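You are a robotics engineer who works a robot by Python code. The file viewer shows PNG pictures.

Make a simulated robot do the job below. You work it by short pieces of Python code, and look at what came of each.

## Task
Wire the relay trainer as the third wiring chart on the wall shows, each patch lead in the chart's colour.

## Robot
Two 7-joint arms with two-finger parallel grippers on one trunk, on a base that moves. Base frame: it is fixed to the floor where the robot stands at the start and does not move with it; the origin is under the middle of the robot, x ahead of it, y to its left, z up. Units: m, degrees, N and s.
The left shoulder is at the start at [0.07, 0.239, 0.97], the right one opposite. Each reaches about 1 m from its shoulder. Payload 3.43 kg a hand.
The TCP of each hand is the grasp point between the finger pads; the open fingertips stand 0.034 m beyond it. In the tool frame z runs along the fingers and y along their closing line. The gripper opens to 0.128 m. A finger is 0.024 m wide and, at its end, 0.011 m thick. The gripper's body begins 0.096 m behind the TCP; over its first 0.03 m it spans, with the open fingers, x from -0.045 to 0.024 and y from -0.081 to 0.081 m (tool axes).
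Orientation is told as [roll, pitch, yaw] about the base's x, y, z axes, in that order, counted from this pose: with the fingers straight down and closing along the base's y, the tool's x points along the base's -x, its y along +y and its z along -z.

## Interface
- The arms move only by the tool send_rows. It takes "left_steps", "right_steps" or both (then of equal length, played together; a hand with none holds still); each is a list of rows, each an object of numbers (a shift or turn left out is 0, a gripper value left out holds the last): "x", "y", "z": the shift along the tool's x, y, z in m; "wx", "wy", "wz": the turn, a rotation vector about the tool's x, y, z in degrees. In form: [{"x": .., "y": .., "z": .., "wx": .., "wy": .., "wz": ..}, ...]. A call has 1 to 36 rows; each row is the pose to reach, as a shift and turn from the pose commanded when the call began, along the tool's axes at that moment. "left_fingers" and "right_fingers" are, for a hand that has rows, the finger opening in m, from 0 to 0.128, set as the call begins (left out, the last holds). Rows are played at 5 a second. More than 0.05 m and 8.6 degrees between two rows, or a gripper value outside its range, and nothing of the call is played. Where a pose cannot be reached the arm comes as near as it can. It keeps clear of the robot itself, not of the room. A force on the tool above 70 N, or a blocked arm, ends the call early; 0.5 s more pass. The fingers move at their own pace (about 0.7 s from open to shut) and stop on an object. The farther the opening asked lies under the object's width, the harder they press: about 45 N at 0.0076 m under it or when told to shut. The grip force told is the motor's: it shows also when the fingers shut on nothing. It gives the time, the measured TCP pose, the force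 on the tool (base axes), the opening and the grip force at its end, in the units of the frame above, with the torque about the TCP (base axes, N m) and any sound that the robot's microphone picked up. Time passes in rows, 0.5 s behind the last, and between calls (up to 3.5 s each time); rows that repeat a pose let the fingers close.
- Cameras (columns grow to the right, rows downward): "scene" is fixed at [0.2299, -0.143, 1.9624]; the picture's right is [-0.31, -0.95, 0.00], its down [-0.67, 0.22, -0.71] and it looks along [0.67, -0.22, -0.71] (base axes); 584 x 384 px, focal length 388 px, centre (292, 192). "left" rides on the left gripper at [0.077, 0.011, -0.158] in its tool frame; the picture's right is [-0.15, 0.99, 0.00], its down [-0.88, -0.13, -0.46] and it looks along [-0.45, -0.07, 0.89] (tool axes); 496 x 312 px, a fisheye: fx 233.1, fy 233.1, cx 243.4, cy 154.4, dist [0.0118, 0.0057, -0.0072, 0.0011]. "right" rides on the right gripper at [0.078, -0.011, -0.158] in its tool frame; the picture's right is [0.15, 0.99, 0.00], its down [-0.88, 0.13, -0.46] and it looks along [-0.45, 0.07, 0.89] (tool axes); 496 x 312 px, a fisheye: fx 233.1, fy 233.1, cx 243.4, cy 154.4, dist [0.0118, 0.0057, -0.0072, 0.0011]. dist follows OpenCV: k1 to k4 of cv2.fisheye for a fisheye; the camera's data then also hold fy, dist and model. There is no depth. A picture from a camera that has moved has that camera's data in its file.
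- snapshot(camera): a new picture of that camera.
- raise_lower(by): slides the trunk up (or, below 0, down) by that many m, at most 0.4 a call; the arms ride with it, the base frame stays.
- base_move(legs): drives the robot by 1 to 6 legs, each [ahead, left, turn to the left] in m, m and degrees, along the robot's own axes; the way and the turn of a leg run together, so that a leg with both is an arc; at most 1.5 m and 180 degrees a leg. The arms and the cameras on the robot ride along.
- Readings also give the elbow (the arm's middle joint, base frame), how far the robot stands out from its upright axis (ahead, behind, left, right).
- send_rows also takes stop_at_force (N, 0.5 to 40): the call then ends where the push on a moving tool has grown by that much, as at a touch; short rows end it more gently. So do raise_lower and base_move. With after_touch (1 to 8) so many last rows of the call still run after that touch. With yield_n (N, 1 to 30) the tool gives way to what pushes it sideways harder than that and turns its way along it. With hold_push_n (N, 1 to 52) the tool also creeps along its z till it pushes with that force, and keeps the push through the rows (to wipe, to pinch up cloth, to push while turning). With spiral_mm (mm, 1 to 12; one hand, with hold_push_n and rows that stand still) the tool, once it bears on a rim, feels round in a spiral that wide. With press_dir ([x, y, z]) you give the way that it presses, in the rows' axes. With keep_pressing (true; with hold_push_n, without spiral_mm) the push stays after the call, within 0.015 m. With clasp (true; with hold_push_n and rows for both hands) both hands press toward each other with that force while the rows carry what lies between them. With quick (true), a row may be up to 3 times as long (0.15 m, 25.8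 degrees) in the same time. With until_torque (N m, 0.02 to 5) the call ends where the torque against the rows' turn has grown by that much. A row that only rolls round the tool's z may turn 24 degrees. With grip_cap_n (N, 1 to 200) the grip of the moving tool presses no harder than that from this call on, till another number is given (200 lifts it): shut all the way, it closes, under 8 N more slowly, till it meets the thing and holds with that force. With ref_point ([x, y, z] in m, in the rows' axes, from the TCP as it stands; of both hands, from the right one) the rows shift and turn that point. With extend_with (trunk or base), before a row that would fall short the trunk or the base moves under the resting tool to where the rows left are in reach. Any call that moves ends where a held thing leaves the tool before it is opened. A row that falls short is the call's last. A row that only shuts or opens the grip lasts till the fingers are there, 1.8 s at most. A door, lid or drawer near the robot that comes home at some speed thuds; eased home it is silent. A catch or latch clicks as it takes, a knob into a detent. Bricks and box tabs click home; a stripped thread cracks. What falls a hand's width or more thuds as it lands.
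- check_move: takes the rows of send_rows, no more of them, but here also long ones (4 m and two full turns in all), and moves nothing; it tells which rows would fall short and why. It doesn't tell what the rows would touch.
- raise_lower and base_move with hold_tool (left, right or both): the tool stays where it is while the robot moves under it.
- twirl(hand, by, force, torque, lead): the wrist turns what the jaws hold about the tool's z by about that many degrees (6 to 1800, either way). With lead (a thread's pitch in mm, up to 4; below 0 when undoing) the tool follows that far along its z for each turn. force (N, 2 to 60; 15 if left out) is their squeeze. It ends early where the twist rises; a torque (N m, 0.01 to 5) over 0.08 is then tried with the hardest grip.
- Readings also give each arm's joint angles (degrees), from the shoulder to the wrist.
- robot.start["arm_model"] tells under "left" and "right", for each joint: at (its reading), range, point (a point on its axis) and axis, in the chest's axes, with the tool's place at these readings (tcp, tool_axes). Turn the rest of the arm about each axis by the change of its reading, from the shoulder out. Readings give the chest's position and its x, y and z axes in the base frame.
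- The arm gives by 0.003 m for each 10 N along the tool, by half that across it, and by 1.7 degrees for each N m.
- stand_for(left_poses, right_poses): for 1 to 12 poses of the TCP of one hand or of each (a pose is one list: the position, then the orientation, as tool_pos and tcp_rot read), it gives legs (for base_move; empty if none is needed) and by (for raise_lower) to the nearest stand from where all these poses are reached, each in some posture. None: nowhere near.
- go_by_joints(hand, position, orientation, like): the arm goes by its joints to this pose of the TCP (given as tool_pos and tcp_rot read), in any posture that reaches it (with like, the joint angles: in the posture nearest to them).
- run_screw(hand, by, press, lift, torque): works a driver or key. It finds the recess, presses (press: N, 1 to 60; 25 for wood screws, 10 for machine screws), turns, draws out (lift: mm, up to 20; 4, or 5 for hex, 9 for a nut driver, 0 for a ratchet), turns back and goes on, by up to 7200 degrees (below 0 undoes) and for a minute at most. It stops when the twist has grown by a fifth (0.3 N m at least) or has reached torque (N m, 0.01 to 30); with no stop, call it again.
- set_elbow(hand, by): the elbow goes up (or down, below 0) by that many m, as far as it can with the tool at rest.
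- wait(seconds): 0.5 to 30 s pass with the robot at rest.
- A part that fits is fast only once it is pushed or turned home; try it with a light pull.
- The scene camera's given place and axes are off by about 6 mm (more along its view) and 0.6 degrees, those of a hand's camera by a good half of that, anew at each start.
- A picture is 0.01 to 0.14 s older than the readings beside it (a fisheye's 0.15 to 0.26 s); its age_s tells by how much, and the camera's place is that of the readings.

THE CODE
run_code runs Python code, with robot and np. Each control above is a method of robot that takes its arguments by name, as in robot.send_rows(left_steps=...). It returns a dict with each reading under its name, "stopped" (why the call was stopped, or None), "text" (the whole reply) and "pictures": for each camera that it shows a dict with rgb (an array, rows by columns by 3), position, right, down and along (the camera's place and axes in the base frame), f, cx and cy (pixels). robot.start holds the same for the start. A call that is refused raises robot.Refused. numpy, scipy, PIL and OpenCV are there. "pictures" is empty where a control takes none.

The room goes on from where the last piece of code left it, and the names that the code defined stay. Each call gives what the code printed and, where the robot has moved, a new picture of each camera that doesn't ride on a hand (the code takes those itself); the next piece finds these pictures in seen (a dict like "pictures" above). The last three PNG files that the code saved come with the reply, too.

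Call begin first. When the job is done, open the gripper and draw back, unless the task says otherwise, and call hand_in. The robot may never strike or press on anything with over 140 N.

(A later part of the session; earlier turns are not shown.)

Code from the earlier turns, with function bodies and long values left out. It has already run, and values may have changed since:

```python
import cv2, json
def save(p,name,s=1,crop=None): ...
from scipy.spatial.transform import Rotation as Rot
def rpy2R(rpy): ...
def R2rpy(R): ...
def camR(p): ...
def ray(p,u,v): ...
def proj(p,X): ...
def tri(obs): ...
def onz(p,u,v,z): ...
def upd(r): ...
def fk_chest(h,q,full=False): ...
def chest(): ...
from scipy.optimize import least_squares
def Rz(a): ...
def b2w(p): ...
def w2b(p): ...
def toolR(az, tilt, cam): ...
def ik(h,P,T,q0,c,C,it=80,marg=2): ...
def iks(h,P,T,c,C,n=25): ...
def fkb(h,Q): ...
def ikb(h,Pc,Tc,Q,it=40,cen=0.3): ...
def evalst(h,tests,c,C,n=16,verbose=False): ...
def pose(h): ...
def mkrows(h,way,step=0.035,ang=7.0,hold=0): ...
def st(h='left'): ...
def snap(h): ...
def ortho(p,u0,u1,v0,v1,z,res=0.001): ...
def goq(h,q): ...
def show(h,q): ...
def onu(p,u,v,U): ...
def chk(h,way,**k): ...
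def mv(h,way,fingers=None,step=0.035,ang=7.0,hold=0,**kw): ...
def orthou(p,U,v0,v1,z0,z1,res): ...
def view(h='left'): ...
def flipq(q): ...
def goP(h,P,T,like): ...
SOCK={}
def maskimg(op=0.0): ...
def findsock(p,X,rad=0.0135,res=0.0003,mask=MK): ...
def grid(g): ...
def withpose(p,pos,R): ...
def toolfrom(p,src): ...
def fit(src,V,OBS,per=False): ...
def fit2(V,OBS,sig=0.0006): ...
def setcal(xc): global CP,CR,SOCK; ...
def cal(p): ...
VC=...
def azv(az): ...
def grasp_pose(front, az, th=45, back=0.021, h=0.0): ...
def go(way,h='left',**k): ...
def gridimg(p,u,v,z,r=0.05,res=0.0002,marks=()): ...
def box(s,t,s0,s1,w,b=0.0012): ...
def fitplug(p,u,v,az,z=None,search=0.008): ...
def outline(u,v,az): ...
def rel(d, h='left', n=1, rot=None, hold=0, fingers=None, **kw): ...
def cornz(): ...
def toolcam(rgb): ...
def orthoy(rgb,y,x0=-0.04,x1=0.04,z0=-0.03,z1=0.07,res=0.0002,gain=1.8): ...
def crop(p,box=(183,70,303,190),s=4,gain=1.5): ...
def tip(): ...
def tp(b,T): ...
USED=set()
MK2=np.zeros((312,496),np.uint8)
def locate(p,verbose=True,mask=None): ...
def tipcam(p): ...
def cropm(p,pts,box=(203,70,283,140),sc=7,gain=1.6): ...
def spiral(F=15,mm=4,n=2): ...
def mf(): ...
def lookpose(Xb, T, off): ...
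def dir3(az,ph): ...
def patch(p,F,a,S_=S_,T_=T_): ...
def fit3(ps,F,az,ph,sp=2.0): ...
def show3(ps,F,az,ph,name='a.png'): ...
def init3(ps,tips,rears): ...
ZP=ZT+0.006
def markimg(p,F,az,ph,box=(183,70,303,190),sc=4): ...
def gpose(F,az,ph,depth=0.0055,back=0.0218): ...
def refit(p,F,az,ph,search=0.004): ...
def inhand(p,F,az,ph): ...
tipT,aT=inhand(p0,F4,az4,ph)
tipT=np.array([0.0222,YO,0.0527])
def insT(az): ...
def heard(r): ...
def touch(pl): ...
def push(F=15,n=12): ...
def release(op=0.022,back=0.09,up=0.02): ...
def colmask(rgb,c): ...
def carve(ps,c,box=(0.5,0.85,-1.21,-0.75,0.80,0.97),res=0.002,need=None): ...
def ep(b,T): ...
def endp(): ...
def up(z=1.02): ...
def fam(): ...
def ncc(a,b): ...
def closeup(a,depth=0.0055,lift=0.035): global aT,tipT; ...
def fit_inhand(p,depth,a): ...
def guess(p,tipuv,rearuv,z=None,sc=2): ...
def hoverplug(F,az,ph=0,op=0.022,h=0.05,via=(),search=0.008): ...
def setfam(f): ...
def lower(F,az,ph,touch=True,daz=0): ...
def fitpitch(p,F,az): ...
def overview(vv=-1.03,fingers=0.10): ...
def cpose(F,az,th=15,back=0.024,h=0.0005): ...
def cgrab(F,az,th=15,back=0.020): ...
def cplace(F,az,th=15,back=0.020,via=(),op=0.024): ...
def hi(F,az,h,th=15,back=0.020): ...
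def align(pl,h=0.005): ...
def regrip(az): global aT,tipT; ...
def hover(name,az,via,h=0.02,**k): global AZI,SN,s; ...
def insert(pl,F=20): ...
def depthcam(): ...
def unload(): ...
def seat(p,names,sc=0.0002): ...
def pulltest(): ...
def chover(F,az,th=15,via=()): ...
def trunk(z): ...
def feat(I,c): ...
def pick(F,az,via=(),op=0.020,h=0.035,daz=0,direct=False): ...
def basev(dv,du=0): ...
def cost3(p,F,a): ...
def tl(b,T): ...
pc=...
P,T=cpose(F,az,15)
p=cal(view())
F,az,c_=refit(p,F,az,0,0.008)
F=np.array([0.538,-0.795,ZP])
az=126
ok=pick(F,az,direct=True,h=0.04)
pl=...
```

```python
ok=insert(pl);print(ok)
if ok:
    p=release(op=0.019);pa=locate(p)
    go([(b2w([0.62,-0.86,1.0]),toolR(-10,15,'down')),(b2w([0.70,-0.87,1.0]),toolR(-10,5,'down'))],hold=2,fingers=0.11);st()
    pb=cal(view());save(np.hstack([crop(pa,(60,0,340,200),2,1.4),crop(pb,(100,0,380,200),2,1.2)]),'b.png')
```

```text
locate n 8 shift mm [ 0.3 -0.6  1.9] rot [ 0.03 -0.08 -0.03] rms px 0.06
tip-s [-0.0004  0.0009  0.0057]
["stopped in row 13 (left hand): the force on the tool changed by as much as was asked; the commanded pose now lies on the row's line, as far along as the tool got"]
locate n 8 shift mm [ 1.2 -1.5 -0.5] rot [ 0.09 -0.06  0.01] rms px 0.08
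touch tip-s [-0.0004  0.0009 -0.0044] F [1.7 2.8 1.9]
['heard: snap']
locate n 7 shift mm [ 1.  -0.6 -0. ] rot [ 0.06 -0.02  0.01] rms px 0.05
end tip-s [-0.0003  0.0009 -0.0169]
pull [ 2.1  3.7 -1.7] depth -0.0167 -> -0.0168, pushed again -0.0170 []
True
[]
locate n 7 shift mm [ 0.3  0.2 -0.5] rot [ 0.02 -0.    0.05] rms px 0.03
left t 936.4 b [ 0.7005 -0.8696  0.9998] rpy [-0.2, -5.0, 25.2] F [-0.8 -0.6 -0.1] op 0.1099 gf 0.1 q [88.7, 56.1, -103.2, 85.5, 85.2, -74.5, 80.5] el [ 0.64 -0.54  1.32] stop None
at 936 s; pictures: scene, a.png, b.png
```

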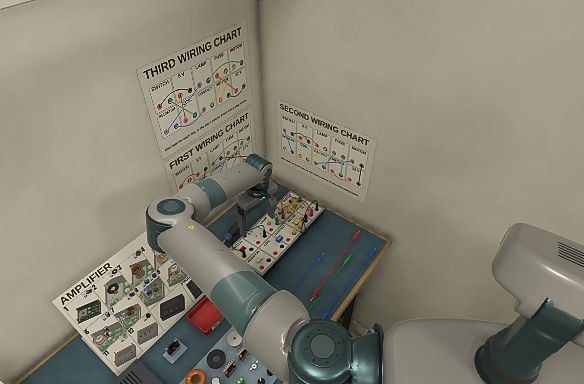

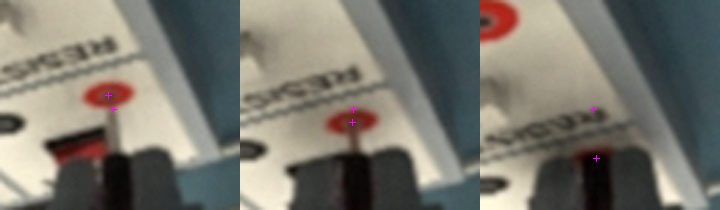

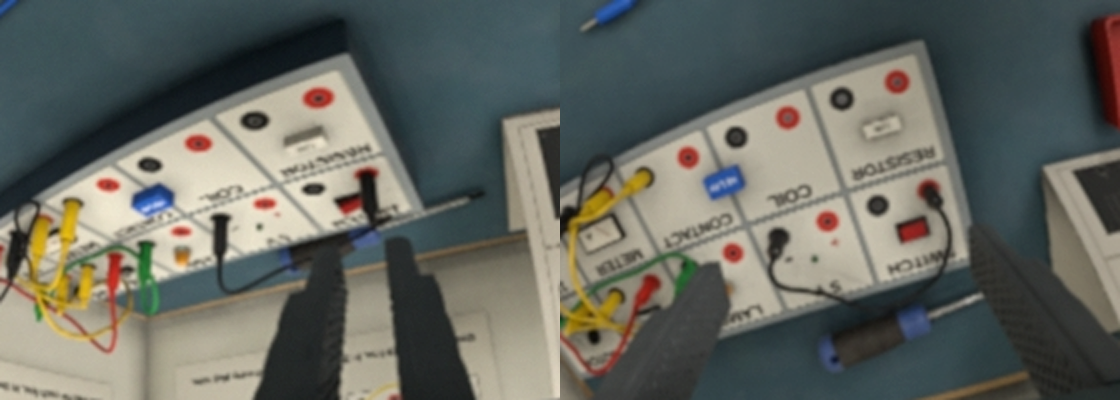

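```python
COL='blue'
ok=pick(np.array([0.509,-0.665,ZP]),92,via=[(b2w([0.55,-0.78,1.02]),toolR(130,10,'up'))],h=0.045);print(ok)
```

```text
left t 940.3 b [ 0.5087 -0.7011  0.8761] rpy [0.2, 45.3, -52.8] F [ 0.4 -0.  -0.6] op 0.0198 gf 0.0 q [76.5, 44.1, -116.9, 95.4, 95.2, -96.1, 24.7] el [ 0.61 -0.61  1.24] stop None
[ 0.511 -0.672  0.808] 91.7 -2.4
refit [ 0.5114 -0.6726  0.808 ] 91.8 -2.39
touched corner [ 0.5108 -0.6926  0.8016]
front ahead of corner 0.0216  axis above corner 0.0064  y 0.0006 axis [ 0.712 -0.005  0.702]
pitch -5.6
left t 948.6 b [ 0.5113 -0.7043  0.869 ] rpy [-0.3, 44.6, -53.5] F [-0.8  0.1 -0.4] op 0.0097 gf 44.7 q [75.1, 43.7, -115.5, 93.9, 94.0, -96.1, 23.6] el [ 0.61 -0.61  1.23] stop None
in hand: front 22.0 cost -2.11
[0.0189 0.0016 0.053 ]
True
at 949 s; pictures: scene, a.png
```

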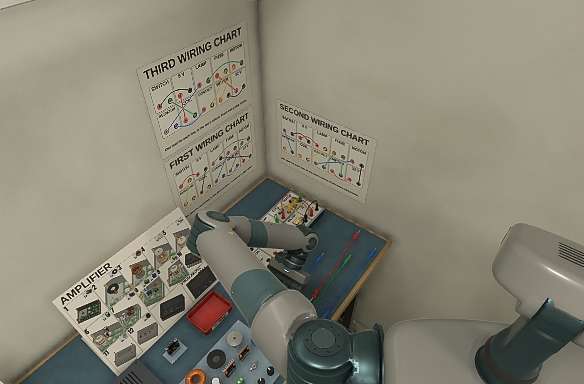

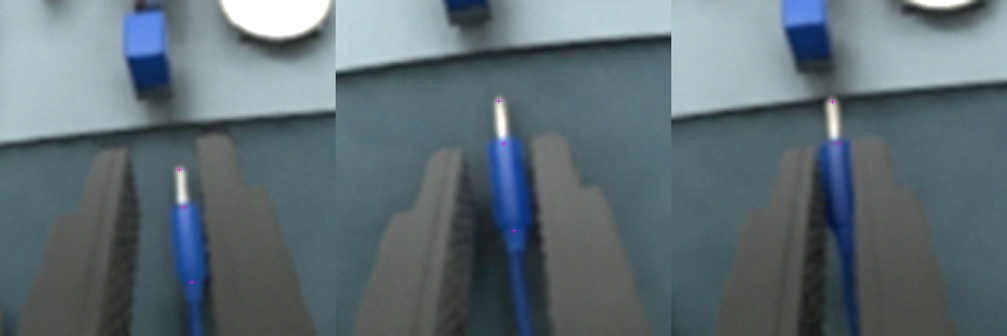

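```python
def setpitch(d):
    global aT,tipT
    th=np.arctan2(aT[0],aT[2])+np.radians(d);aT=np.array([np.sin(th),0,np.cos(th)])
    tipT=fit_inhand(cal(view()),0.0055+0.008*np.sin(np.radians(d)),aT)
setpitch(2.5);print(tipT)
pl=hover('B0',-15,[tp([0.53,-0.73,0.89],toolR(110,10,'up')),tp([0.59,-0.79,0.89],toolR(-35,25,'down')),tp([0.635,-0.81,0.872],toolR(-15,44,'down'))])
save(pl,'l.png',1.6)
```

```text
in hand: front 21.4 cost -2.12
[0.0199 0.0016 0.0511]
left t 953.5 b [ 0.6223 -0.8113  0.9043] rpy [0.1, -47.7, 20.0] F [-0.6 -0.1 -0.1] op 0.0097 gf 44.8 q [65.5, 55.5, -105.9, 117.6, 16.5, -91.2, 124.3] el [ 0.62 -0.52  1.21] stop None
locate n 5 shift mm [-0.9  1.1  0.9] rot [ 0.09  0.03 -0.07] rms px 0.11
tip-s [-0.0008 -0.0018  0.0191]
at 953 s; pictures: scene, l.png
```

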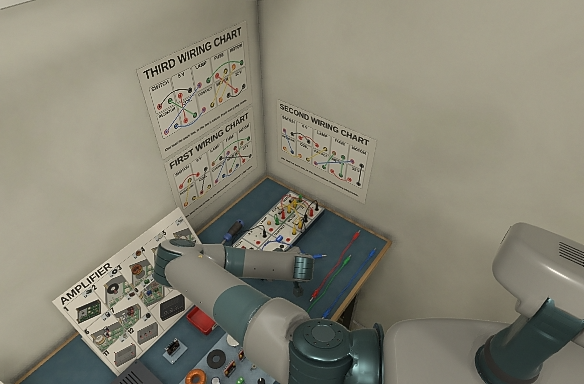

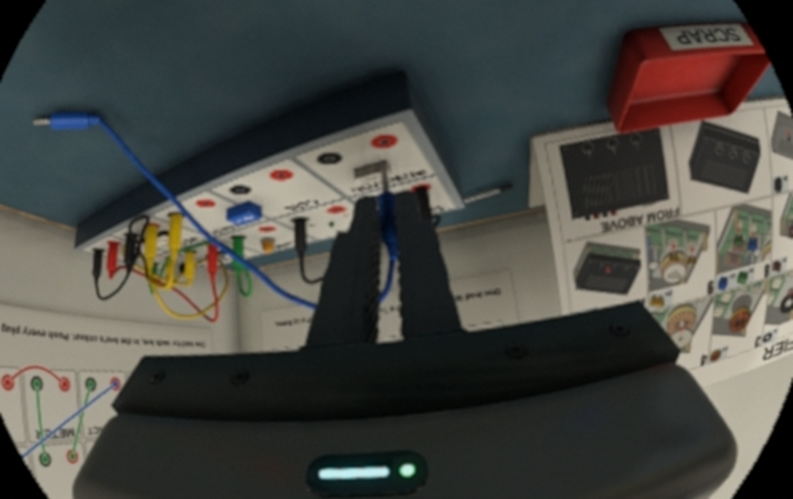

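```python
Fg,azg=guess(pl,(33/0.8,121/0.8),(101/0.8,120/0.8));print(Fg,azg)
ok=insert(pl);print(ok)
if ok:
    p=release(op=0.019)
    setfam(1)
    go([lookpose(Fg,toolR(-110,20,'up'),[0.035,0,0.12])],hold=2);st()
    pc=cal(view());F,az,c_=refit(pc,Fg,azg,0,0.012);print(F,az,c_)
    save(gridimg(pc,F[0]+0.03,F[1]+0.03,ZP,0.11,0.0004,outline(F[0],F[1],az)),'b.png')
```

```text
len 0.0546
[ 0.5179 -0.9969  0.808 ] -136.301637635293
locate n 5 shift mm [ 0.1  0.5 -0.2] rot [ 0.03 -0.02  0.03] rms px 0.07
tip-s [0.0008 0.0002 0.004 ]
["stopped in row 9 (left hand): the force on the tool changed by as much as was asked; the commanded pose now lies on the row's line, as far along as the tool got"]
locate n 5 shift mm [ 1.5 -0.   0.6] rot [0.07 0.   0.1 ] rms px 0.08
touch tip-s [ 0.0001 -0.0007  0.0014] F [1.  1.  0.8]
['the left tool went since the first touch: [-0.0039, 0.0004, -0.0145]', 'stopped in row 2 (left hand): it sank and bears again, or is held from two sides; the commanded pose is now the measured one']
[ 0.2 -0.8  1.2]
locate n 2 shift mm [ 0.1 -0.2  0.2] rot [ 0.01 -0.01 -0.  ] rms px 0.06
locate n 2 shift mm [ 0.2 -0.   0.2] rot [ 0.   -0.01  0.01] rms px 0.02
regrip [ 0.0006 -0.0004 -0.0117]
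[0.1 0.7 0.6] 0.0095
['heard: snap']
locate n 3 shift mm [0.8 0.6 0.2] rot [ 0.04 -0.02  0.07] rms px 0.09
end tip-s [-0.0005  0.0009 -0.0162]
Traceback (most recent call last):
  File "code118", line 3, in <module>
    ok=insert(pl);print(ok)
  File "code82", line 28, in insert
    save(np.hstack(ims+[cropm(pl,[s,tipcam(pl)],sc=3)]),'a.png')
         ~~~~~~~~~^^^^^^^^^^^^^^^^^^^^^^^^^^^^^^^^^^^^^
ValueError: all the input array dimensions except for the concatenation axis must match exactly, but along dimension 0, the array at index 0 has size 210 and the array at index 2 has size 280
at 977 s; pictures: scene
```

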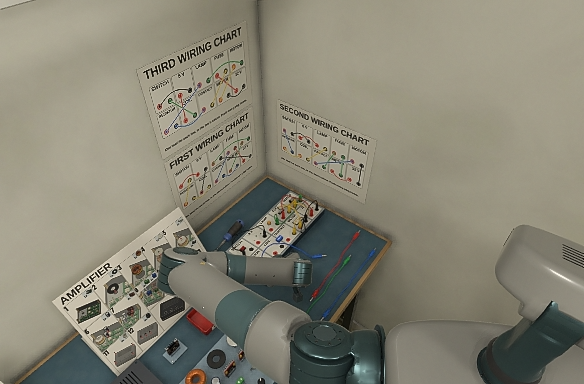

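```python
_regrip=regrip
def regrip(az): return cv2.resize(_regrip(az),(240,210))
ok=pulltest();print(ok)
if ok:
    p=release(op=0.019);save(seat(locate(p),['B0','T0','T3','B5']),'a.png')
    setfam(1)
    go([lookpose(Fg,toolR(-110,20,'up'),[0.035,0,0.12])],hold=2);st()
    pc=cal(view());F,az,c_=refit(pc,Fg,azg,0,0.012);print(F,az,c_)
    save(gridimg(pc,F[0]+0.03,F[1]+0.03,ZP,0.11,0.0004,outline(F[0],F[1],az)),'b.png')
```

```text
pull [-0.5  0.4 -3. ] depth -0.0167 -> -0.0156, pushed again -0.0165 []
True
[]
locate n 3 shift mm [0.1 0.5 0.3] rot [ 0.02 -0.01  0.  ] rms px 0.15
left t 1006.5 b [ 0.4696 -0.9493  1.0795] rpy [-45.0, -0.1, 19.9] F [-0.4 -0.2  0.5] op 0.0186 gf 0.1 q [95.3, 62.2, -111.8, 121.8, -116.8, 31.6, -62.7] el [ 0.65 -0.49  1.35] stop None
left t 1009.6 b [ 0.5432 -0.9264  0.9082] rpy [0.4, 20.1, 105.1] F [ 0.8 -0.1  0.1] op 0.0186 gf 0.1 q [79.9, 53.7, -107.2, 99.1, -99.5, 46.1, -2.5] el [ 0.63 -0.55  1.27] stop None
[ 0.5191 -0.9964  0.808 ] -136.25172988882952 -2.3796756683758713
at 1010 s; pictures: scene, a.png, b.png
```

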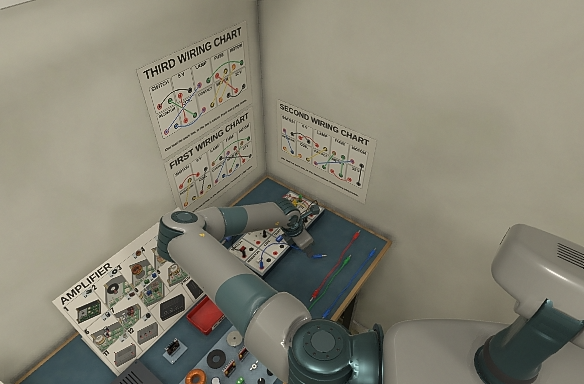

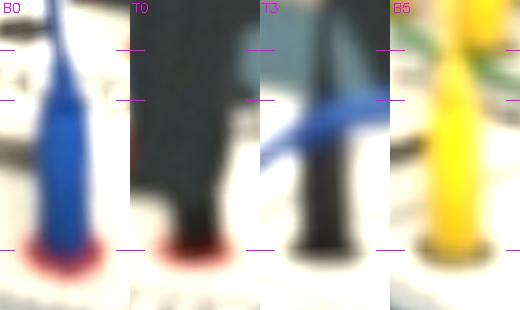

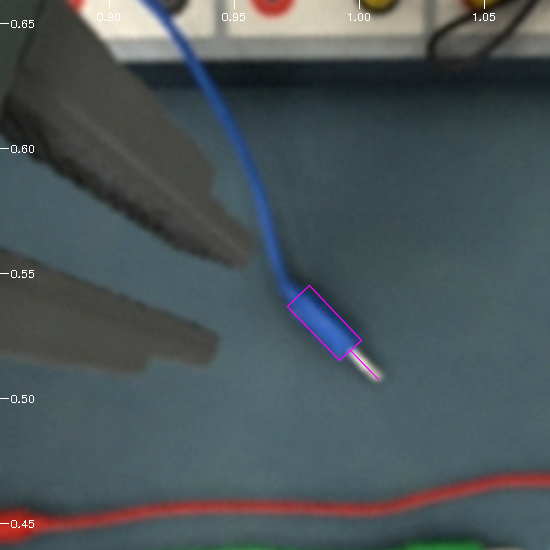

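```python
ok=pick(F,az,h=0.04);print(ok)
```

```text
left t 1011.7 b [ 0.5477 -0.9758  0.8747] rpy [-0.4, 44.9, 78.4] F [ 0.1  0.7 -0.5] op 0.0195 gf 0.1 q [59.9, 49.2, -85.3, 73.2, -55.4, 46.4, -79.3] el [ 0.61 -0.56  1.18] stop None
[ 0.5202 -0.9973  0.808 ] -136.7 -2.33
refit [ 0.5195 -0.9979  0.808 ] -137.0 -2.29
touched corner [ 0.5356 -0.9829  0.8019]
front ahead of corner 0.0207  axis above corner 0.0061  y -0.0009 axis [ 0.707 -0.012  0.707]
pitch -3.4
left t 1020.2 b [ 0.5445 -0.9732  0.8666] rpy [0.6, 45.1, 78.3] F [-0.1 -0.9  0.4] op 0.0095 gf 44.5 q [59.0, 48.1, -84.8, 71.1, -54.6, 47.7, -81.1] el [ 0.61 -0.56  1.18] stop None
in hand: front 21.4 cost -2.00
[0.0183 0.0016 0.0528]
True
at 1020 s; pictures: scene, a.png
```

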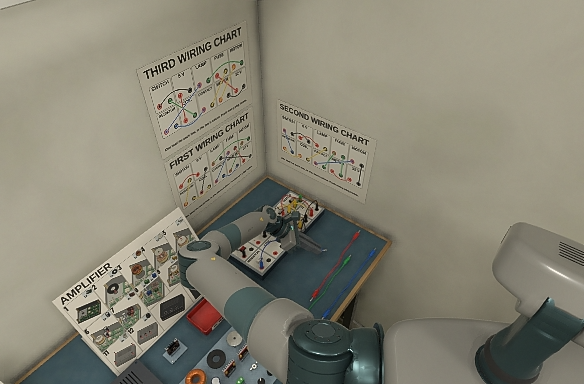

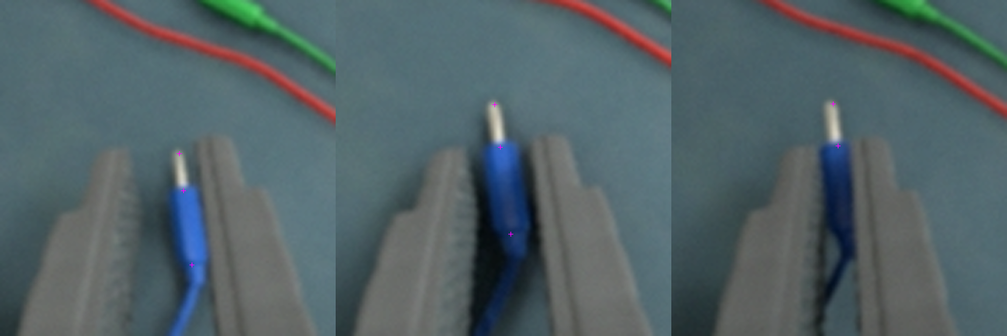

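```python
print('relay top',w2b(tri([(VC[1],527/2,243/2),(VC[2],283/2,301/2),(VC[4],536/2,116/2),(VC[6],324/2,187/2)])[0]))
pl=hover('T4',-2,[tp([0.55,-0.98,0.89],toolR(-150,10,'up')),tp([0.62,-0.975,0.905],toolR(10,25,'down')),tp([0.71,-0.96,0.905],toolR(0,43,'down')),tp([0.745,-0.95,0.905],insT(-2)),tp([0.728,-0.963,0.885],insT(-2))],h=0.025)
save(pl,'l.png',2)
```

```text
relay top [ 0.6726 -0.9454  0.8471]
left t 1025.5 b [ 0.7006 -0.9683  0.9137] rpy [0.0, -45.5, 32.8] F [-0.   1.   0.6] op 0.0095 gf 45.3 q [85.0, 32.9, -124.2, 80.6, -133.6, 74.5, -52.7] el [ 0.58 -0.7   1.28] stop None
locate n 4 shift mm [1.2 0.8 1.1] rot [ 0.06 -0.02  0.12] rms px 0.11
tip-s [ 0.0001 -0.0015  0.028 ]
at 1026 s; pictures: scene, l.png
```

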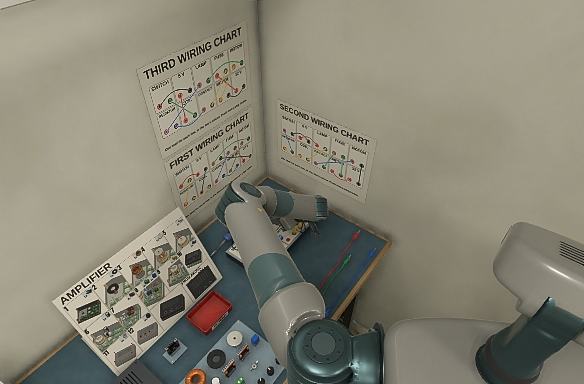

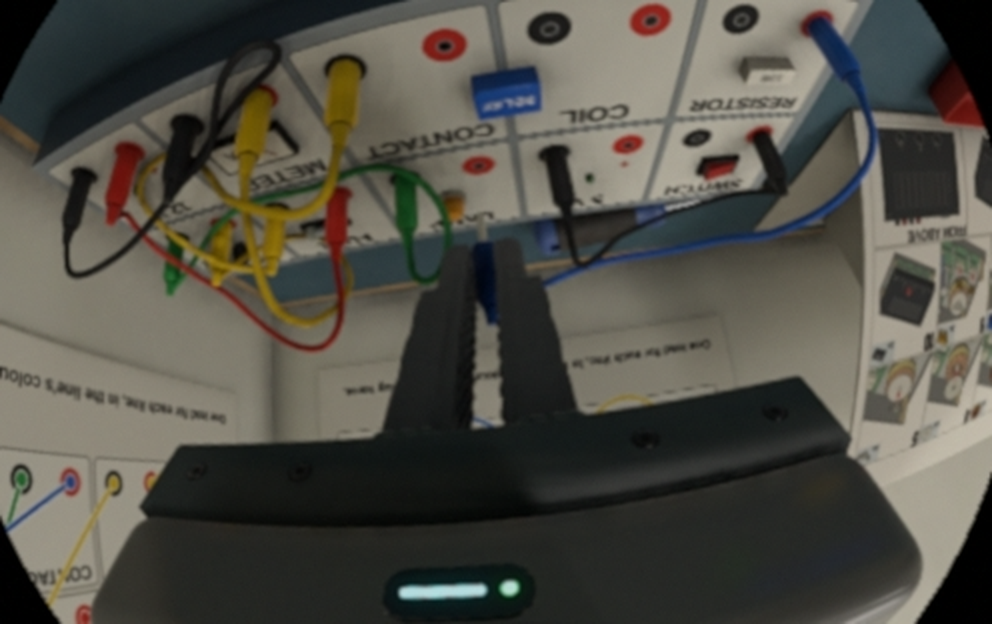

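```python
ok=insert(pl);print(ok)
if ok:
    p=release(op=0.019,back=0.08,up=0.04);pa=locate(p)
    go([(b2w([0.64,-0.93,1.02]),toolR(0,15,'down')),(b2w([0.70,-0.89,1.0]),toolR(-90,20,'up'))],hold=2,fingers=0.11);st()
    pb=cal(view());save(np.hstack([crop(pa,(160,0,440,200),2,1.4),crop(pb,(100,20,380,220),2,1.2)]),'b.png')
```

```text
locate n 6 shift mm [ 1.   0.2 -0.3] rot [ 0.14 -0.05  0.04] rms px 0.09
tip-s [0.0009 0.0003 0.0024]
[]
locate n 6 shift mm [-0.  -0.2 -0.6] rot [ 0.05 -0.01  0.01] rms px 0.05
touch tip-s [-0.0006  0.0006 -0.0038] F [-1.1  2.3  2.9]
['the left tool went since the first touch: [-0.0017, -0.0002, -0.0123]', 'heard: snap', 'stopped in row 2 (left hand): it sank and bears again, or is held from two sides; the commanded pose is now the measured one']
locate n 6 shift mm [ 0.1  0.5 -1.3] rot [ 0.14 -0.17 -0.07] rms px 0.15
end tip-s [ 0.0004  0.0006 -0.0166]
pull [-2.3  0.  -1.6] depth -0.0161 -> -0.0162, pushed again -0.0161 []
True
[]
locate n 6 shift mm [-0.2  0.2  0.1] rot [ 0.09 -0.01  0.03] rms px 0.08
left t 1055.6 b [ 0.7005 -0.8885  0.9994] rpy [0.3, 19.9, 125.1] F [-0.5 -0.3  0.5] op 0.1097 gf 0.0 q [87.0, 63.0, -102.5, 89.0, -89.2, 54.9, -5.0] el [ 0.64 -0.49  1.31] stop None
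at 1056 s; pictures: scene, a.png, b.png
```

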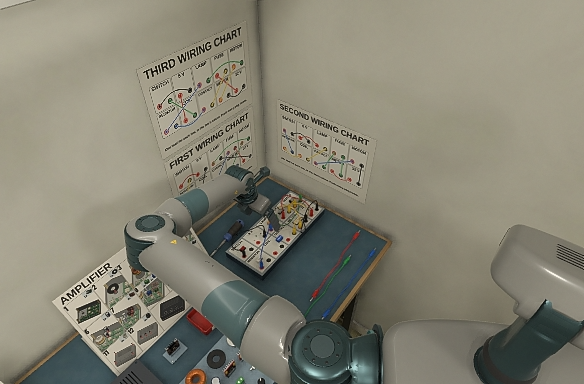

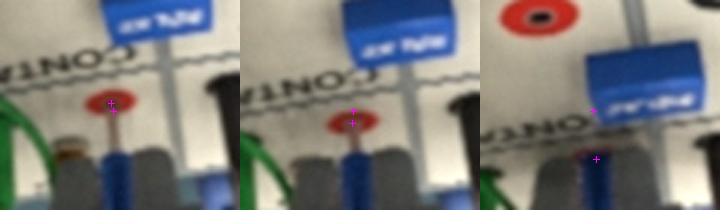

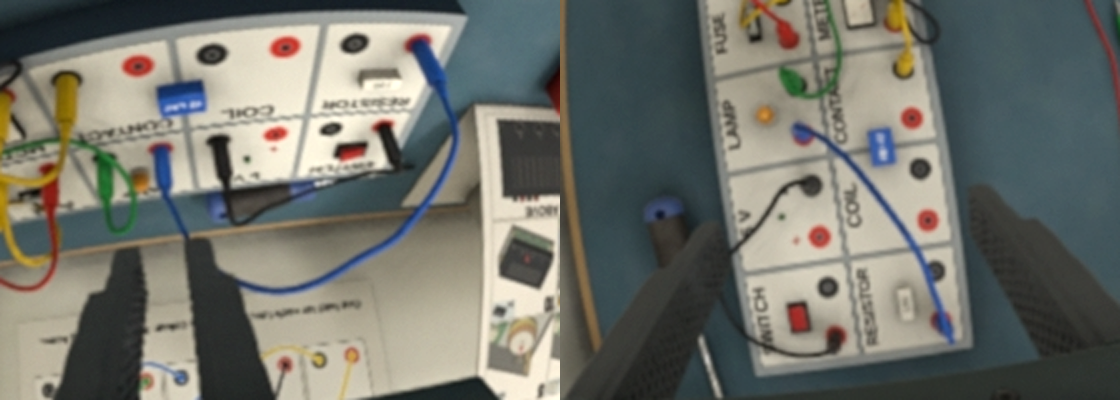

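```python
COL='green'
ok=pick(np.array([0.434,-1.051,ZP]),-90,via=[(b2w([0.50,-0.98,1.02]),toolR(-100,30,'up'))],h=0.04);print(ok)
```

```text
left t 1058.7 b [ 0.4353 -1.0184  0.8705] rpy [-0.3, 45.0, 124.6] F [ 0.  -0.1 -0.5] op 0.0205 gf 0.1 q [57.7, 44.8, -93.0, 105.2, -159.4, 40.0, 58.5] el [ 0.6  -0.58  1.16] stop None
[ 0.4336 -1.0478  0.808 ] -89.4 -2.38
refit [ 0.4343 -1.0487  0.808 ] -89.8 -2.33
touched corner [ 0.4358 -1.0263  0.8054]
front ahead of corner 0.0223  axis above corner 0.0026  y 0.0003 axis [ 0.706 -0.004  0.708]
pitch -6.0
False
at 1064 s; pictures: scene, a.png
```

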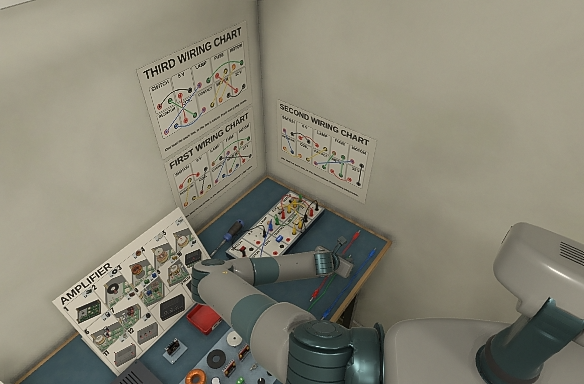

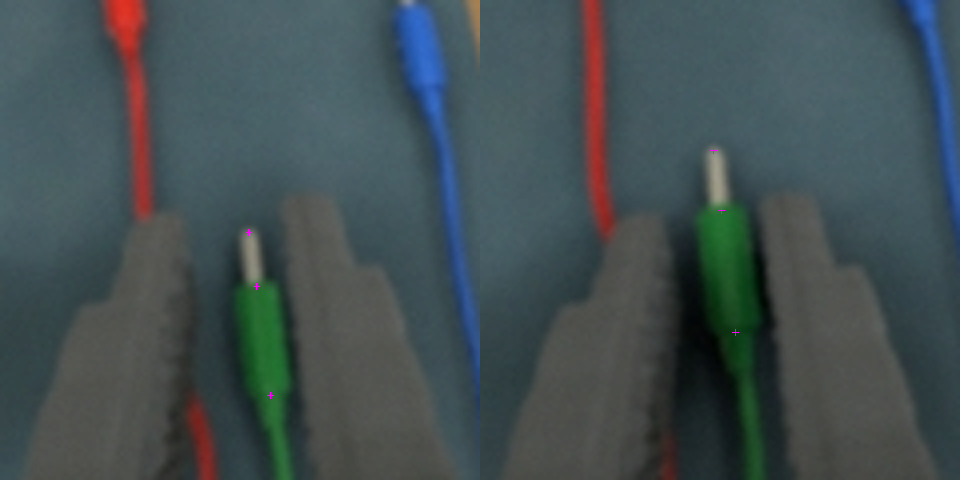

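```python
rel([0,0,0.0015],hold=3,fingers=0.016)
rel([-0.005,0,0],n=3,hold=1)
r_=rel([0,0,-0.009],n=12,stop_at_force=2.5);print(bool(r_['stopped']),cornz())
p=cal(view());F,az,c_=refit(p,Fl+[-0.003,0,0],azl,0,0.004);t,a=inhand(p,F,az,0);print(fitpitch(p,F,az)[2])
m1=markimg(p,F,az,0)
if cornz()[2]<0.8045:
    m2=closeup(a);save(np.hstack([m1,m2]),'a.png',0.8)
else: save(m1,'a.png')
```

```text
True [ 0.4315 -1.0261  0.8023]
front ahead of corner 0.0227  axis above corner 0.0057  y -0.0029 axis [ 0.706 -0.008  0.708]
-7.089611938209509
left t 1071.2 b [ 0.4321 -1.0133  0.8675] rpy [0.5, 45.1, 125.6] F [-0.5 -0.6  0.5] op 0.0095 gf 45.4 q [51.9, 44.9, -86.0, 105.7, -158.7, 41.8, 54.0] el [ 0.58 -0.56  1.13] stop None
in hand: front 22.8 cost -2.08
[0.0193 0.0016 0.0538]
at 1071 s; pictures: scene, a.png
```

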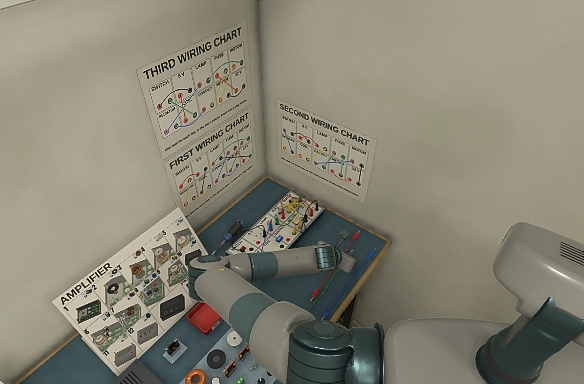

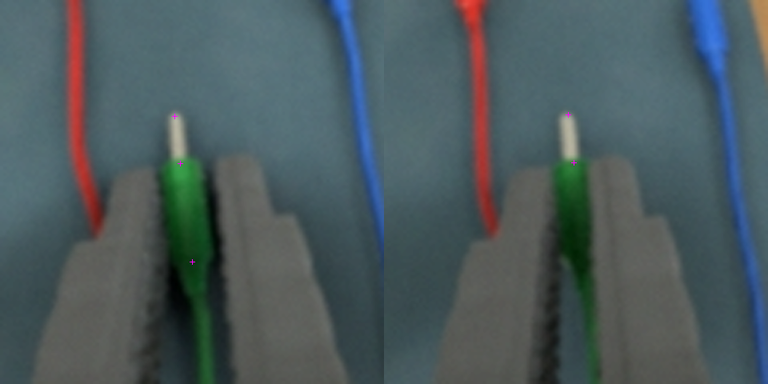

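```python
go([tp([0.44,-1.0,0.93],toolR(-100,25,'up'))],step=0.02)
upd(robot.set_elbow(hand='left',by=0.08));st()
pl=hover('B3',-5,[tp([0.50,-0.95,0.94],toolR(-125,5,'up')),tp([0.57,-0.93,0.91],toolR(15,25,'down')),tp([0.62,-0.927,0.87],toolR(-3,43,'down'))])
save(pl,'l.png',1.6)
```

```text
left t 1074.4 b [ 0.4469 -0.9616  0.972 ] rpy [-0.4, 25.1, 114.6] F [-0.5 -0.6  0.2] op 0.0095 gf 44.5 q [94.0, 45.7, -121.1, 113.8, -117.6, 42.5, 40.0] el [ 0.63 -0.61  1.34] stop None
left t 1079.7 b [ 0.6211 -0.9254  0.9072] rpy [0.2, -45.0, 29.9] F [0.3 0.1 0.1] op 0.0095 gf 44.9 q [86.6, 33.6, -128.8, 97.9, -136.9, 81.4, -40.4] el [ 0.59 -0.69  1.29] stop None
locate n 6 shift mm [-0.2  0.4 -1.2] rot [-0.    0.04  0.04] rms px 0.08
tip-s [-0.0011  0.002   0.0173]
at 1080 s; pictures: scene, l.png
```

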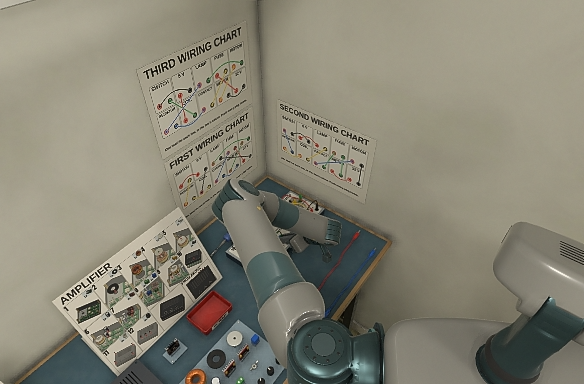

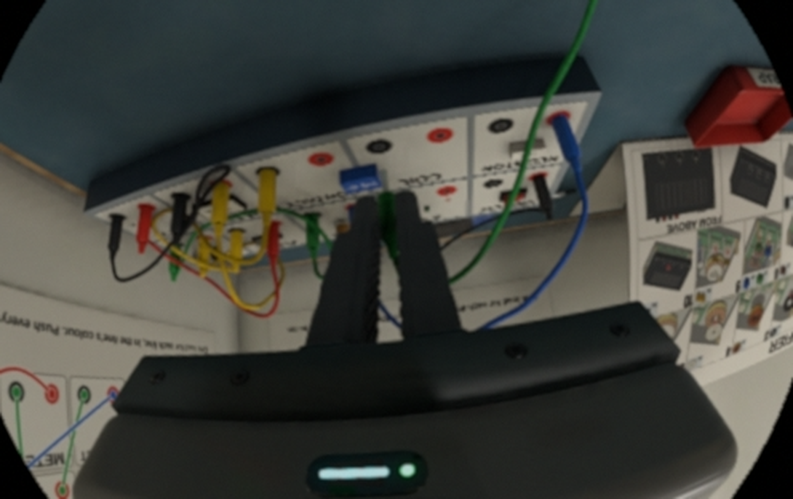

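```python
ok=insert(pl);print(ok)
if ok:
    p=release(op=0.019)
    go([(b2w([0.55,-0.90,1.02]),toolR(0,20,'down')),lookpose([0.52,-0.82,ZP],toolR(0,0,'down'),[0.045,0,0.19])],hold=2);st()
    pc=locate(cal(view()));save(gridimg(pc,0.53,-0.84,ZP,0.17,0.0005),'b.png')
```

```text
locate n 4 shift mm [0.1 0.8 1.6] rot [ 0.08 -0.01  0.06] rms px 0.08
tip-s [ 0.0019 -0.001   0.0059]
["stopped in row 15 (left hand): the force on the tool changed by as much as was asked; the commanded pose now lies on the row's line, as far along as the tool got"]
locate n 4 shift mm [ 1.1 -0.1  0.4] rot [ 0.11 -0.02 -0.  ] rms px 0.08
touch tip-s [-0.0011  0.0008 -0.0062] F [-0.1 -1.2 -1. ]
['heard: snap']
locate n 3 shift mm [ 0.6 -0.2 -0.3] rot [ 0.02 -0.01 -0.05] rms px 0.12
end tip-s [-0.0003  0.0008 -0.0166]
pull [-0.9  0.2 -2.2] depth -0.0163 -> -0.0161, pushed again -0.0162 []
True
[]
left t 1108.8 b [ 0.5634 -0.8199  0.9971] rpy [-0.2, -0.3, 34.7] F [0.3 0.2 0.5] op 0.0187 gf 0.1 q [94.5, 60.0, -112.5, 110.8, -94.9, 71.7, -69.5] el [ 0.64 -0.51  1.34] stop None
few sockets ['B4']
at 1109 s; pictures: scene, a.png, b.png
```

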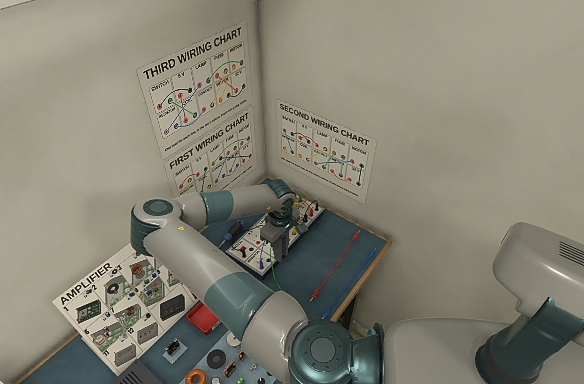

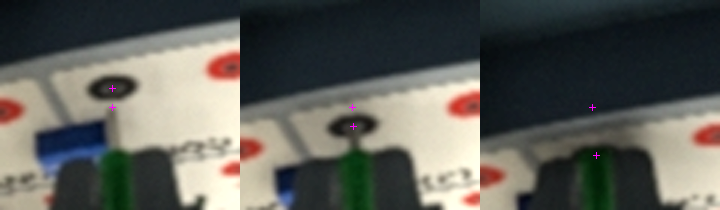

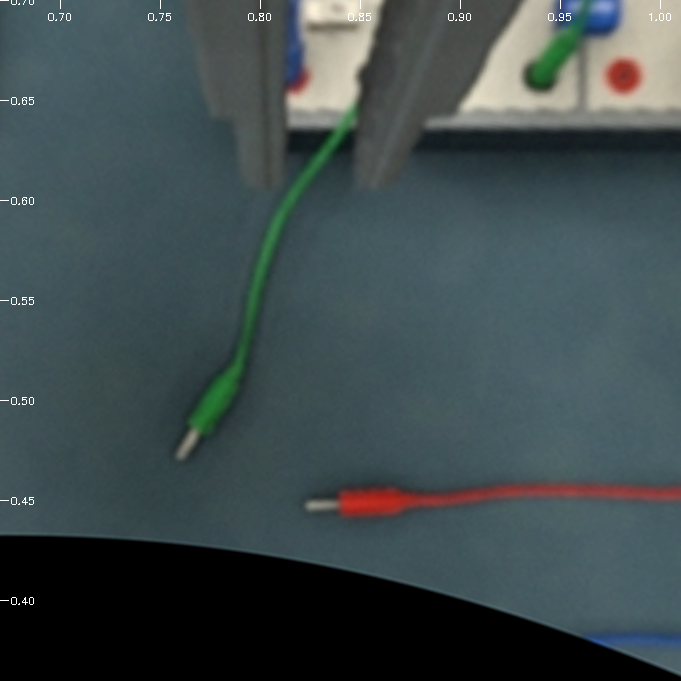

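```python
def locate(p,verbose=True,mask=None):
    o={}
    for n,X in SOCK.items():
        if n in USED: continue
        try: f=findsock(p,X,mask=MK2 if mask is None else mask)
        except Exception: f=None
        if f is not None and 0.0072<f[1]<0.0086 and np.linalg.norm(f[0]-X)<0.007: o[n]=proj(p,b2w(f[0]))
    if len(o)<1:
        if verbose: print('no sockets')
        return p
    X=np.array([b2w(SOCK[n]) for n in o]);U=np.array(list(o.values()));R=camR(p)
    mk=lambda x:withpose(p,p['position']+x[:3]/1000,Rot.from_rotvec(x[3:],degrees=True).as_matrix()@R)
    x0=np.r_[b2w([0.5,0.2,0.2]),0.07,-0.02,0]
    s=least_squares(lambda x:np.r_[(proj(mk(x),X)-U).ravel()/0.2,(x-x0)[:3]/0.9,(x-x0)[3:]/0.12],np.zeros(6),loss='soft_l1')
    if verbose: print('locate',list(o),'shift mm',w2b(s.x[:3]).round(1),'rms px',(np.sqrt(np.mean(s.fun[:-6]**2))*0.2).round(2))
    q=mk(s.x);q['obs']=o;return q
F,az,c_=refit(pc,np.array([0.485,-0.769,ZP]),146,0,0.004);print(F,az,c_)
setfam(-1)
P,T=gpose(F,az-14,0)
go([(b2w([0.50,-0.82,1.02]),toolR(140,10,'up')),(P+[0,0,0.12],T),(P+[0,0,0.04],T)],fingers=0.025,hold=2);st()
p=cal(view());F,az,c_=refit(p,F,az,0,0.008);print(F,az,c_)
F,az,p,t,a,tch=lower(F,az,0,daz=-14);m1=markimg(p,F,az,0);pt=fitpitch(p,F,az)[2];print(pt)
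if tch and abs(pt)<8:
    m2=closeup(a);save(np.hstack([m1,m2]),'a.png',0.8)
else: save(m1,'a.png')
```

```text
[ 0.4849 -0.768   0.808 ] 147.47672107378324 -2.4016576406410373
left t 1117.0 b [ 0.4705 -0.9501  1.0812] rpy [-45.3, 0.0, 20.0] F [ 1.  -0.2 -0.1] op 0.0187 gf 0.1 q [98.2, 61.5, -115.8, 121.9, 61.4, -29.8, 120.0] el [ 0.64 -0.5   1.35] stop None
left t 1120.9 b [ 0.5047 -0.7943  0.8714] rpy [0.6, 45.4, -11.2] F [0.  1.1 0. ] op 0.0247 gf 0.0 q [78.4, 38.5, -121.0, 70.8, 124.6, -86.7, 34.6] el [ 0.6  -0.65  1.25] stop None
[ 0.4877 -0.77    0.808 ] 146.32398117668768 -2.340109616054356
refit [ 0.4879 -0.7694  0.808 ] 147.5 -2.33
touched corner [ 0.5046 -0.7836  0.8029]
front ahead of corner 0.0227  axis above corner 0.0051  y -0.0045 axis [ 0.687 -0.239  0.686]
-3.3870994521120226
left t 1129.2 b [ 0.5136 -0.7922  0.8667] rpy [-0.3, 45.0, -11.9] F [ 0.4  1.7 -0.4] op 0.0095 gf 45.1 q [78.2, 38.8, -120.7, 69.5, 124.6, -86.8, 33.0] el [ 0.6  -0.65  1.25] stop None
in hand: front 24.0 cost -1.93
[0.0202 0.0016 0.0546]
at 1129 s; pictures: scene, a.png
```

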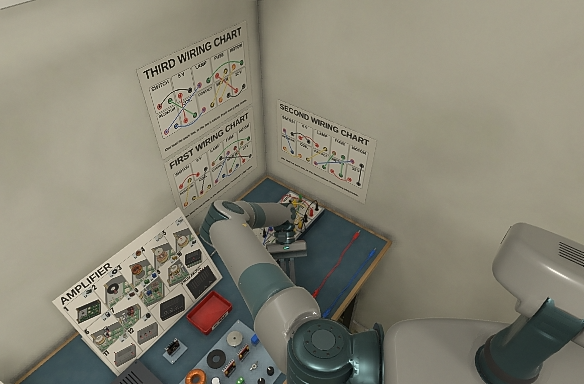

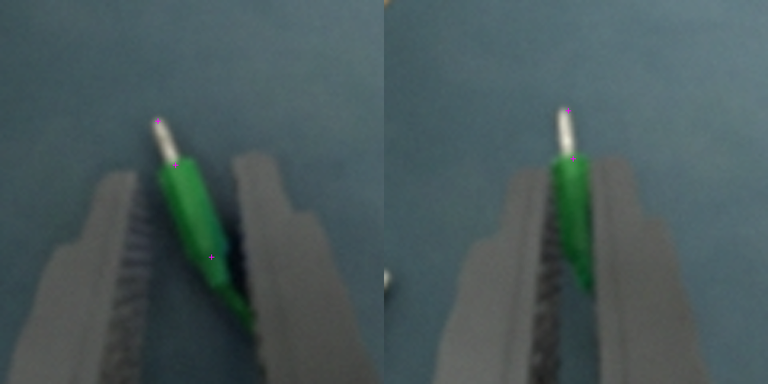

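```python
tipT[1]=0.001
s=SOCK['T1'];SN='T1';AZI=-8
go([tp([0.52,-0.80,0.92],toolR(150,10,'up')),tp([0.59,-0.85,0.98],toolR(-20,25,'down')),tp([0.68,-0.87,0.985],toolR(-10,43,'down')),tp([0.77,-0.875,0.96],insT(AZI)),tp([0.745,-0.855,0.92],insT(AZI)),tp([0.728,-0.851,0.89],insT(AZI))],step=0.02,ang=6,hold=2);st()
pl=locate(cal(view()));save(pl,'l.png',2)
```

```text
left t 1135.3 b [ 0.7019 -0.8476  0.9433] rpy [0.1, -45.3, 27.0] F [0.  0.  0.8] op 0.0094 gf 45.1 q [87.1, 52.0, -123.1, 105.7, 34.1, -79.3, 126.7] el [ 0.64 -0.56  1.3 ] stop None
locate ['T1', 'T2', 'B4'] shift mm [1.7 0.2 1.7] rms px 0.03
at 1135 s; pictures: scene, l.png
```

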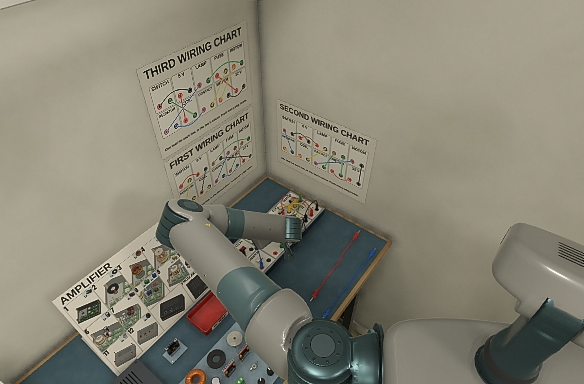

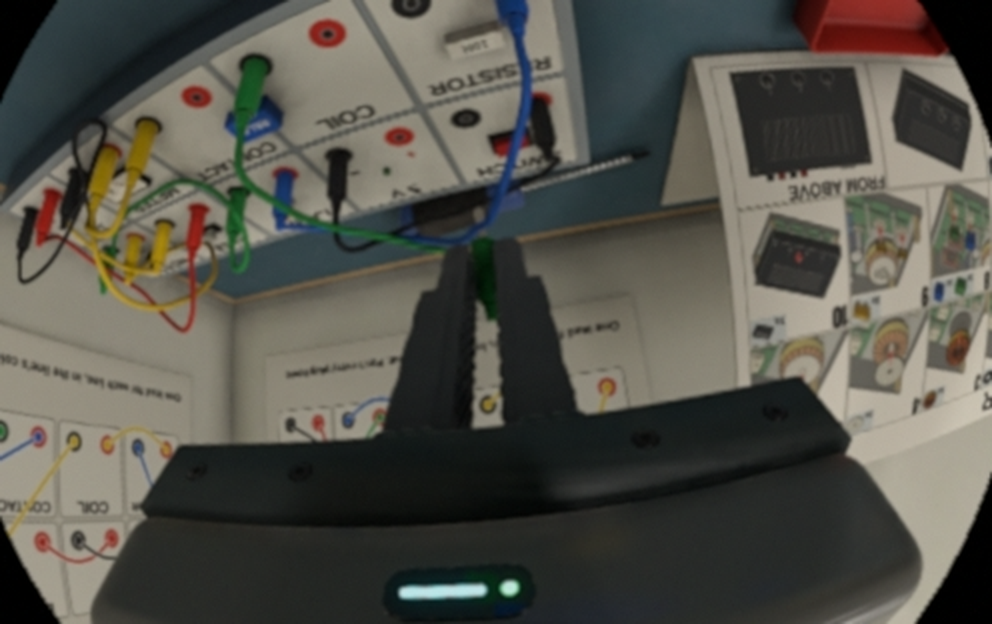

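```python
m0=cropm(pl,[s,tipcam(pl)],(173,40,313,170),3.5,2.0)
r_=rel(s+[0,0,0.03]-tipcam(pl),n=6,hold=2,stop_at_force=3);print(heard(r_))
pl=locate(cal(view()));print(tipcam(pl)-s)
save(np.hstack([m0,cropm(pl,[s,tipcam(pl)],(173,40,313,170),3.5,2.0)]),'a.png')
```

```text
[]
locate ['B1', 'T1', 'B2', 'T2', 'B4'] shift mm [-0.1  0.1  1.2] rms px 0.06
[ 0.0004 -0.0003  0.0299]
at 1137 s; pictures: scene, a.png
```

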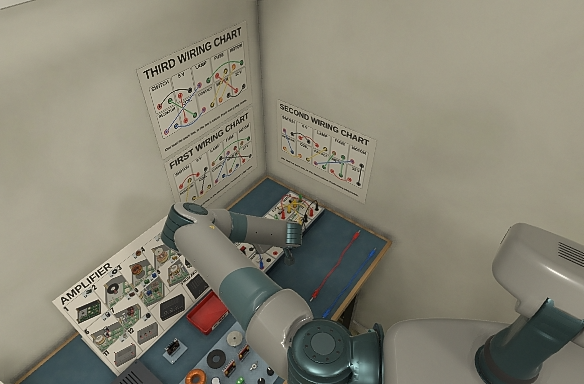

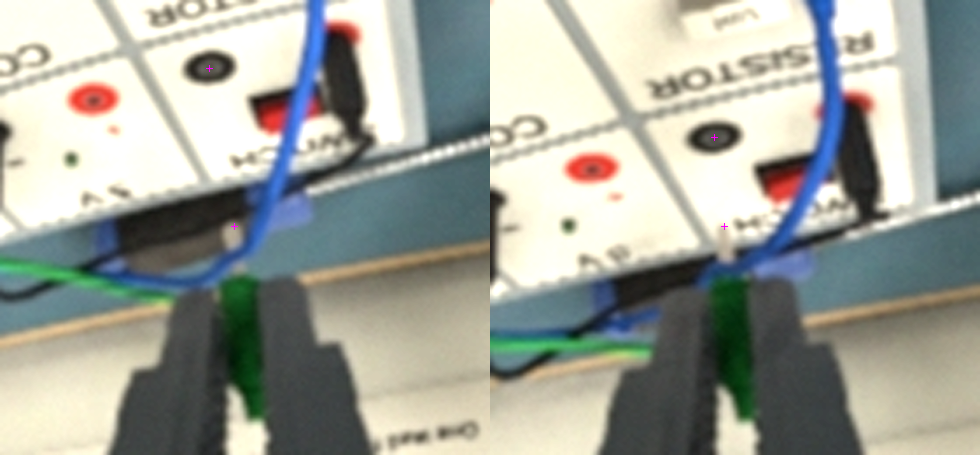

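```python
rel([0,0,0.05],n=5,hold=2)
pl=locate(cal(view()));m0=cropm(pl,[s,tipcam(pl)],(133,10,353,170),2.4,1.8);pq=pl
rel([0.045,-0.008,0],n=4,hold=1)
r_=rel([0,0,-0.05],n=8,hold=2,stop_at_force=3);print(heard(r_))
pl=locate(cal(view()));print(tipcam(pl)-s)
save(np.hstack([m0,cropm(pl,[s,tipcam(pl)],(133,10,353,170),2.4,1.8)]),'a.png')
```

```text
locate ['T1', 'T2', 'B4'] shift mm [-0.3  0.5 -1.1] rms px 0.03
[]
locate ['T1', 'T2', 'B4'] shift mm [-0.6  0.7  1.2] rms px 0.05
[ 0.045  -0.0086  0.029 ]
at 1142 s; pictures: scene, a.png
```

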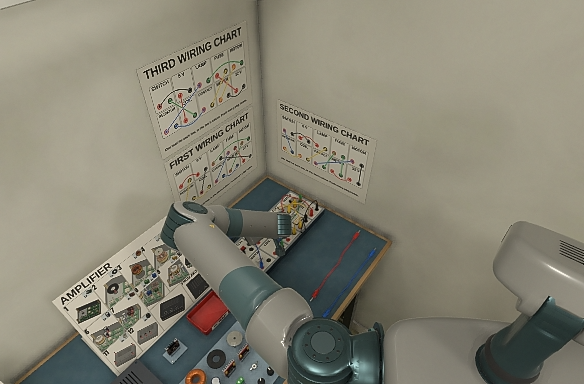

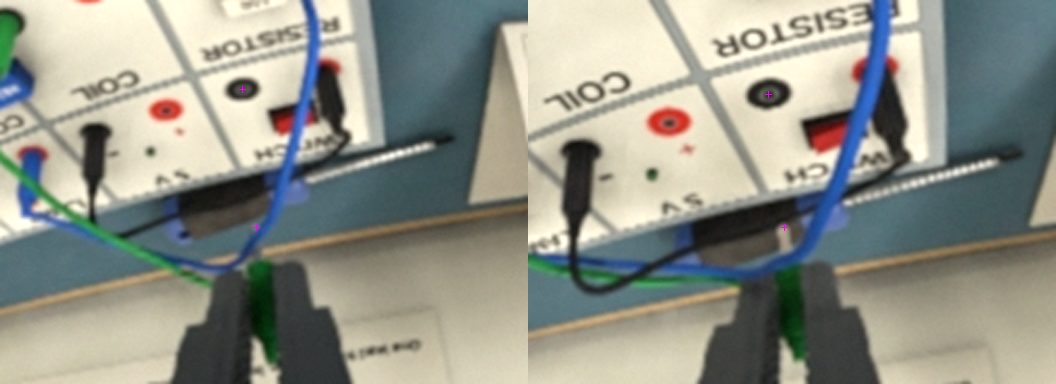

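```python
def width_at(p,u,v,c,du,dv):
    t=np.arange(-8,8.01,0.25);I=cv2.remap(p['rgb'].astype(np.float32),(u+t*du)[None].astype(np.float32),(v+t*dv)[None].astype(np.float32),cv2.INTER_CUBIC)[0]
    return I
save(crop(pl,(100,0,340,170),5,1.7),'a.png')
print(w2b(pl['position']),tipcam(pl))
```

```text
[ 0.5816 -0.823   0.9775] [ 0.7712 -0.8595  0.8659]
at 1142 s; pictures: a.png
```

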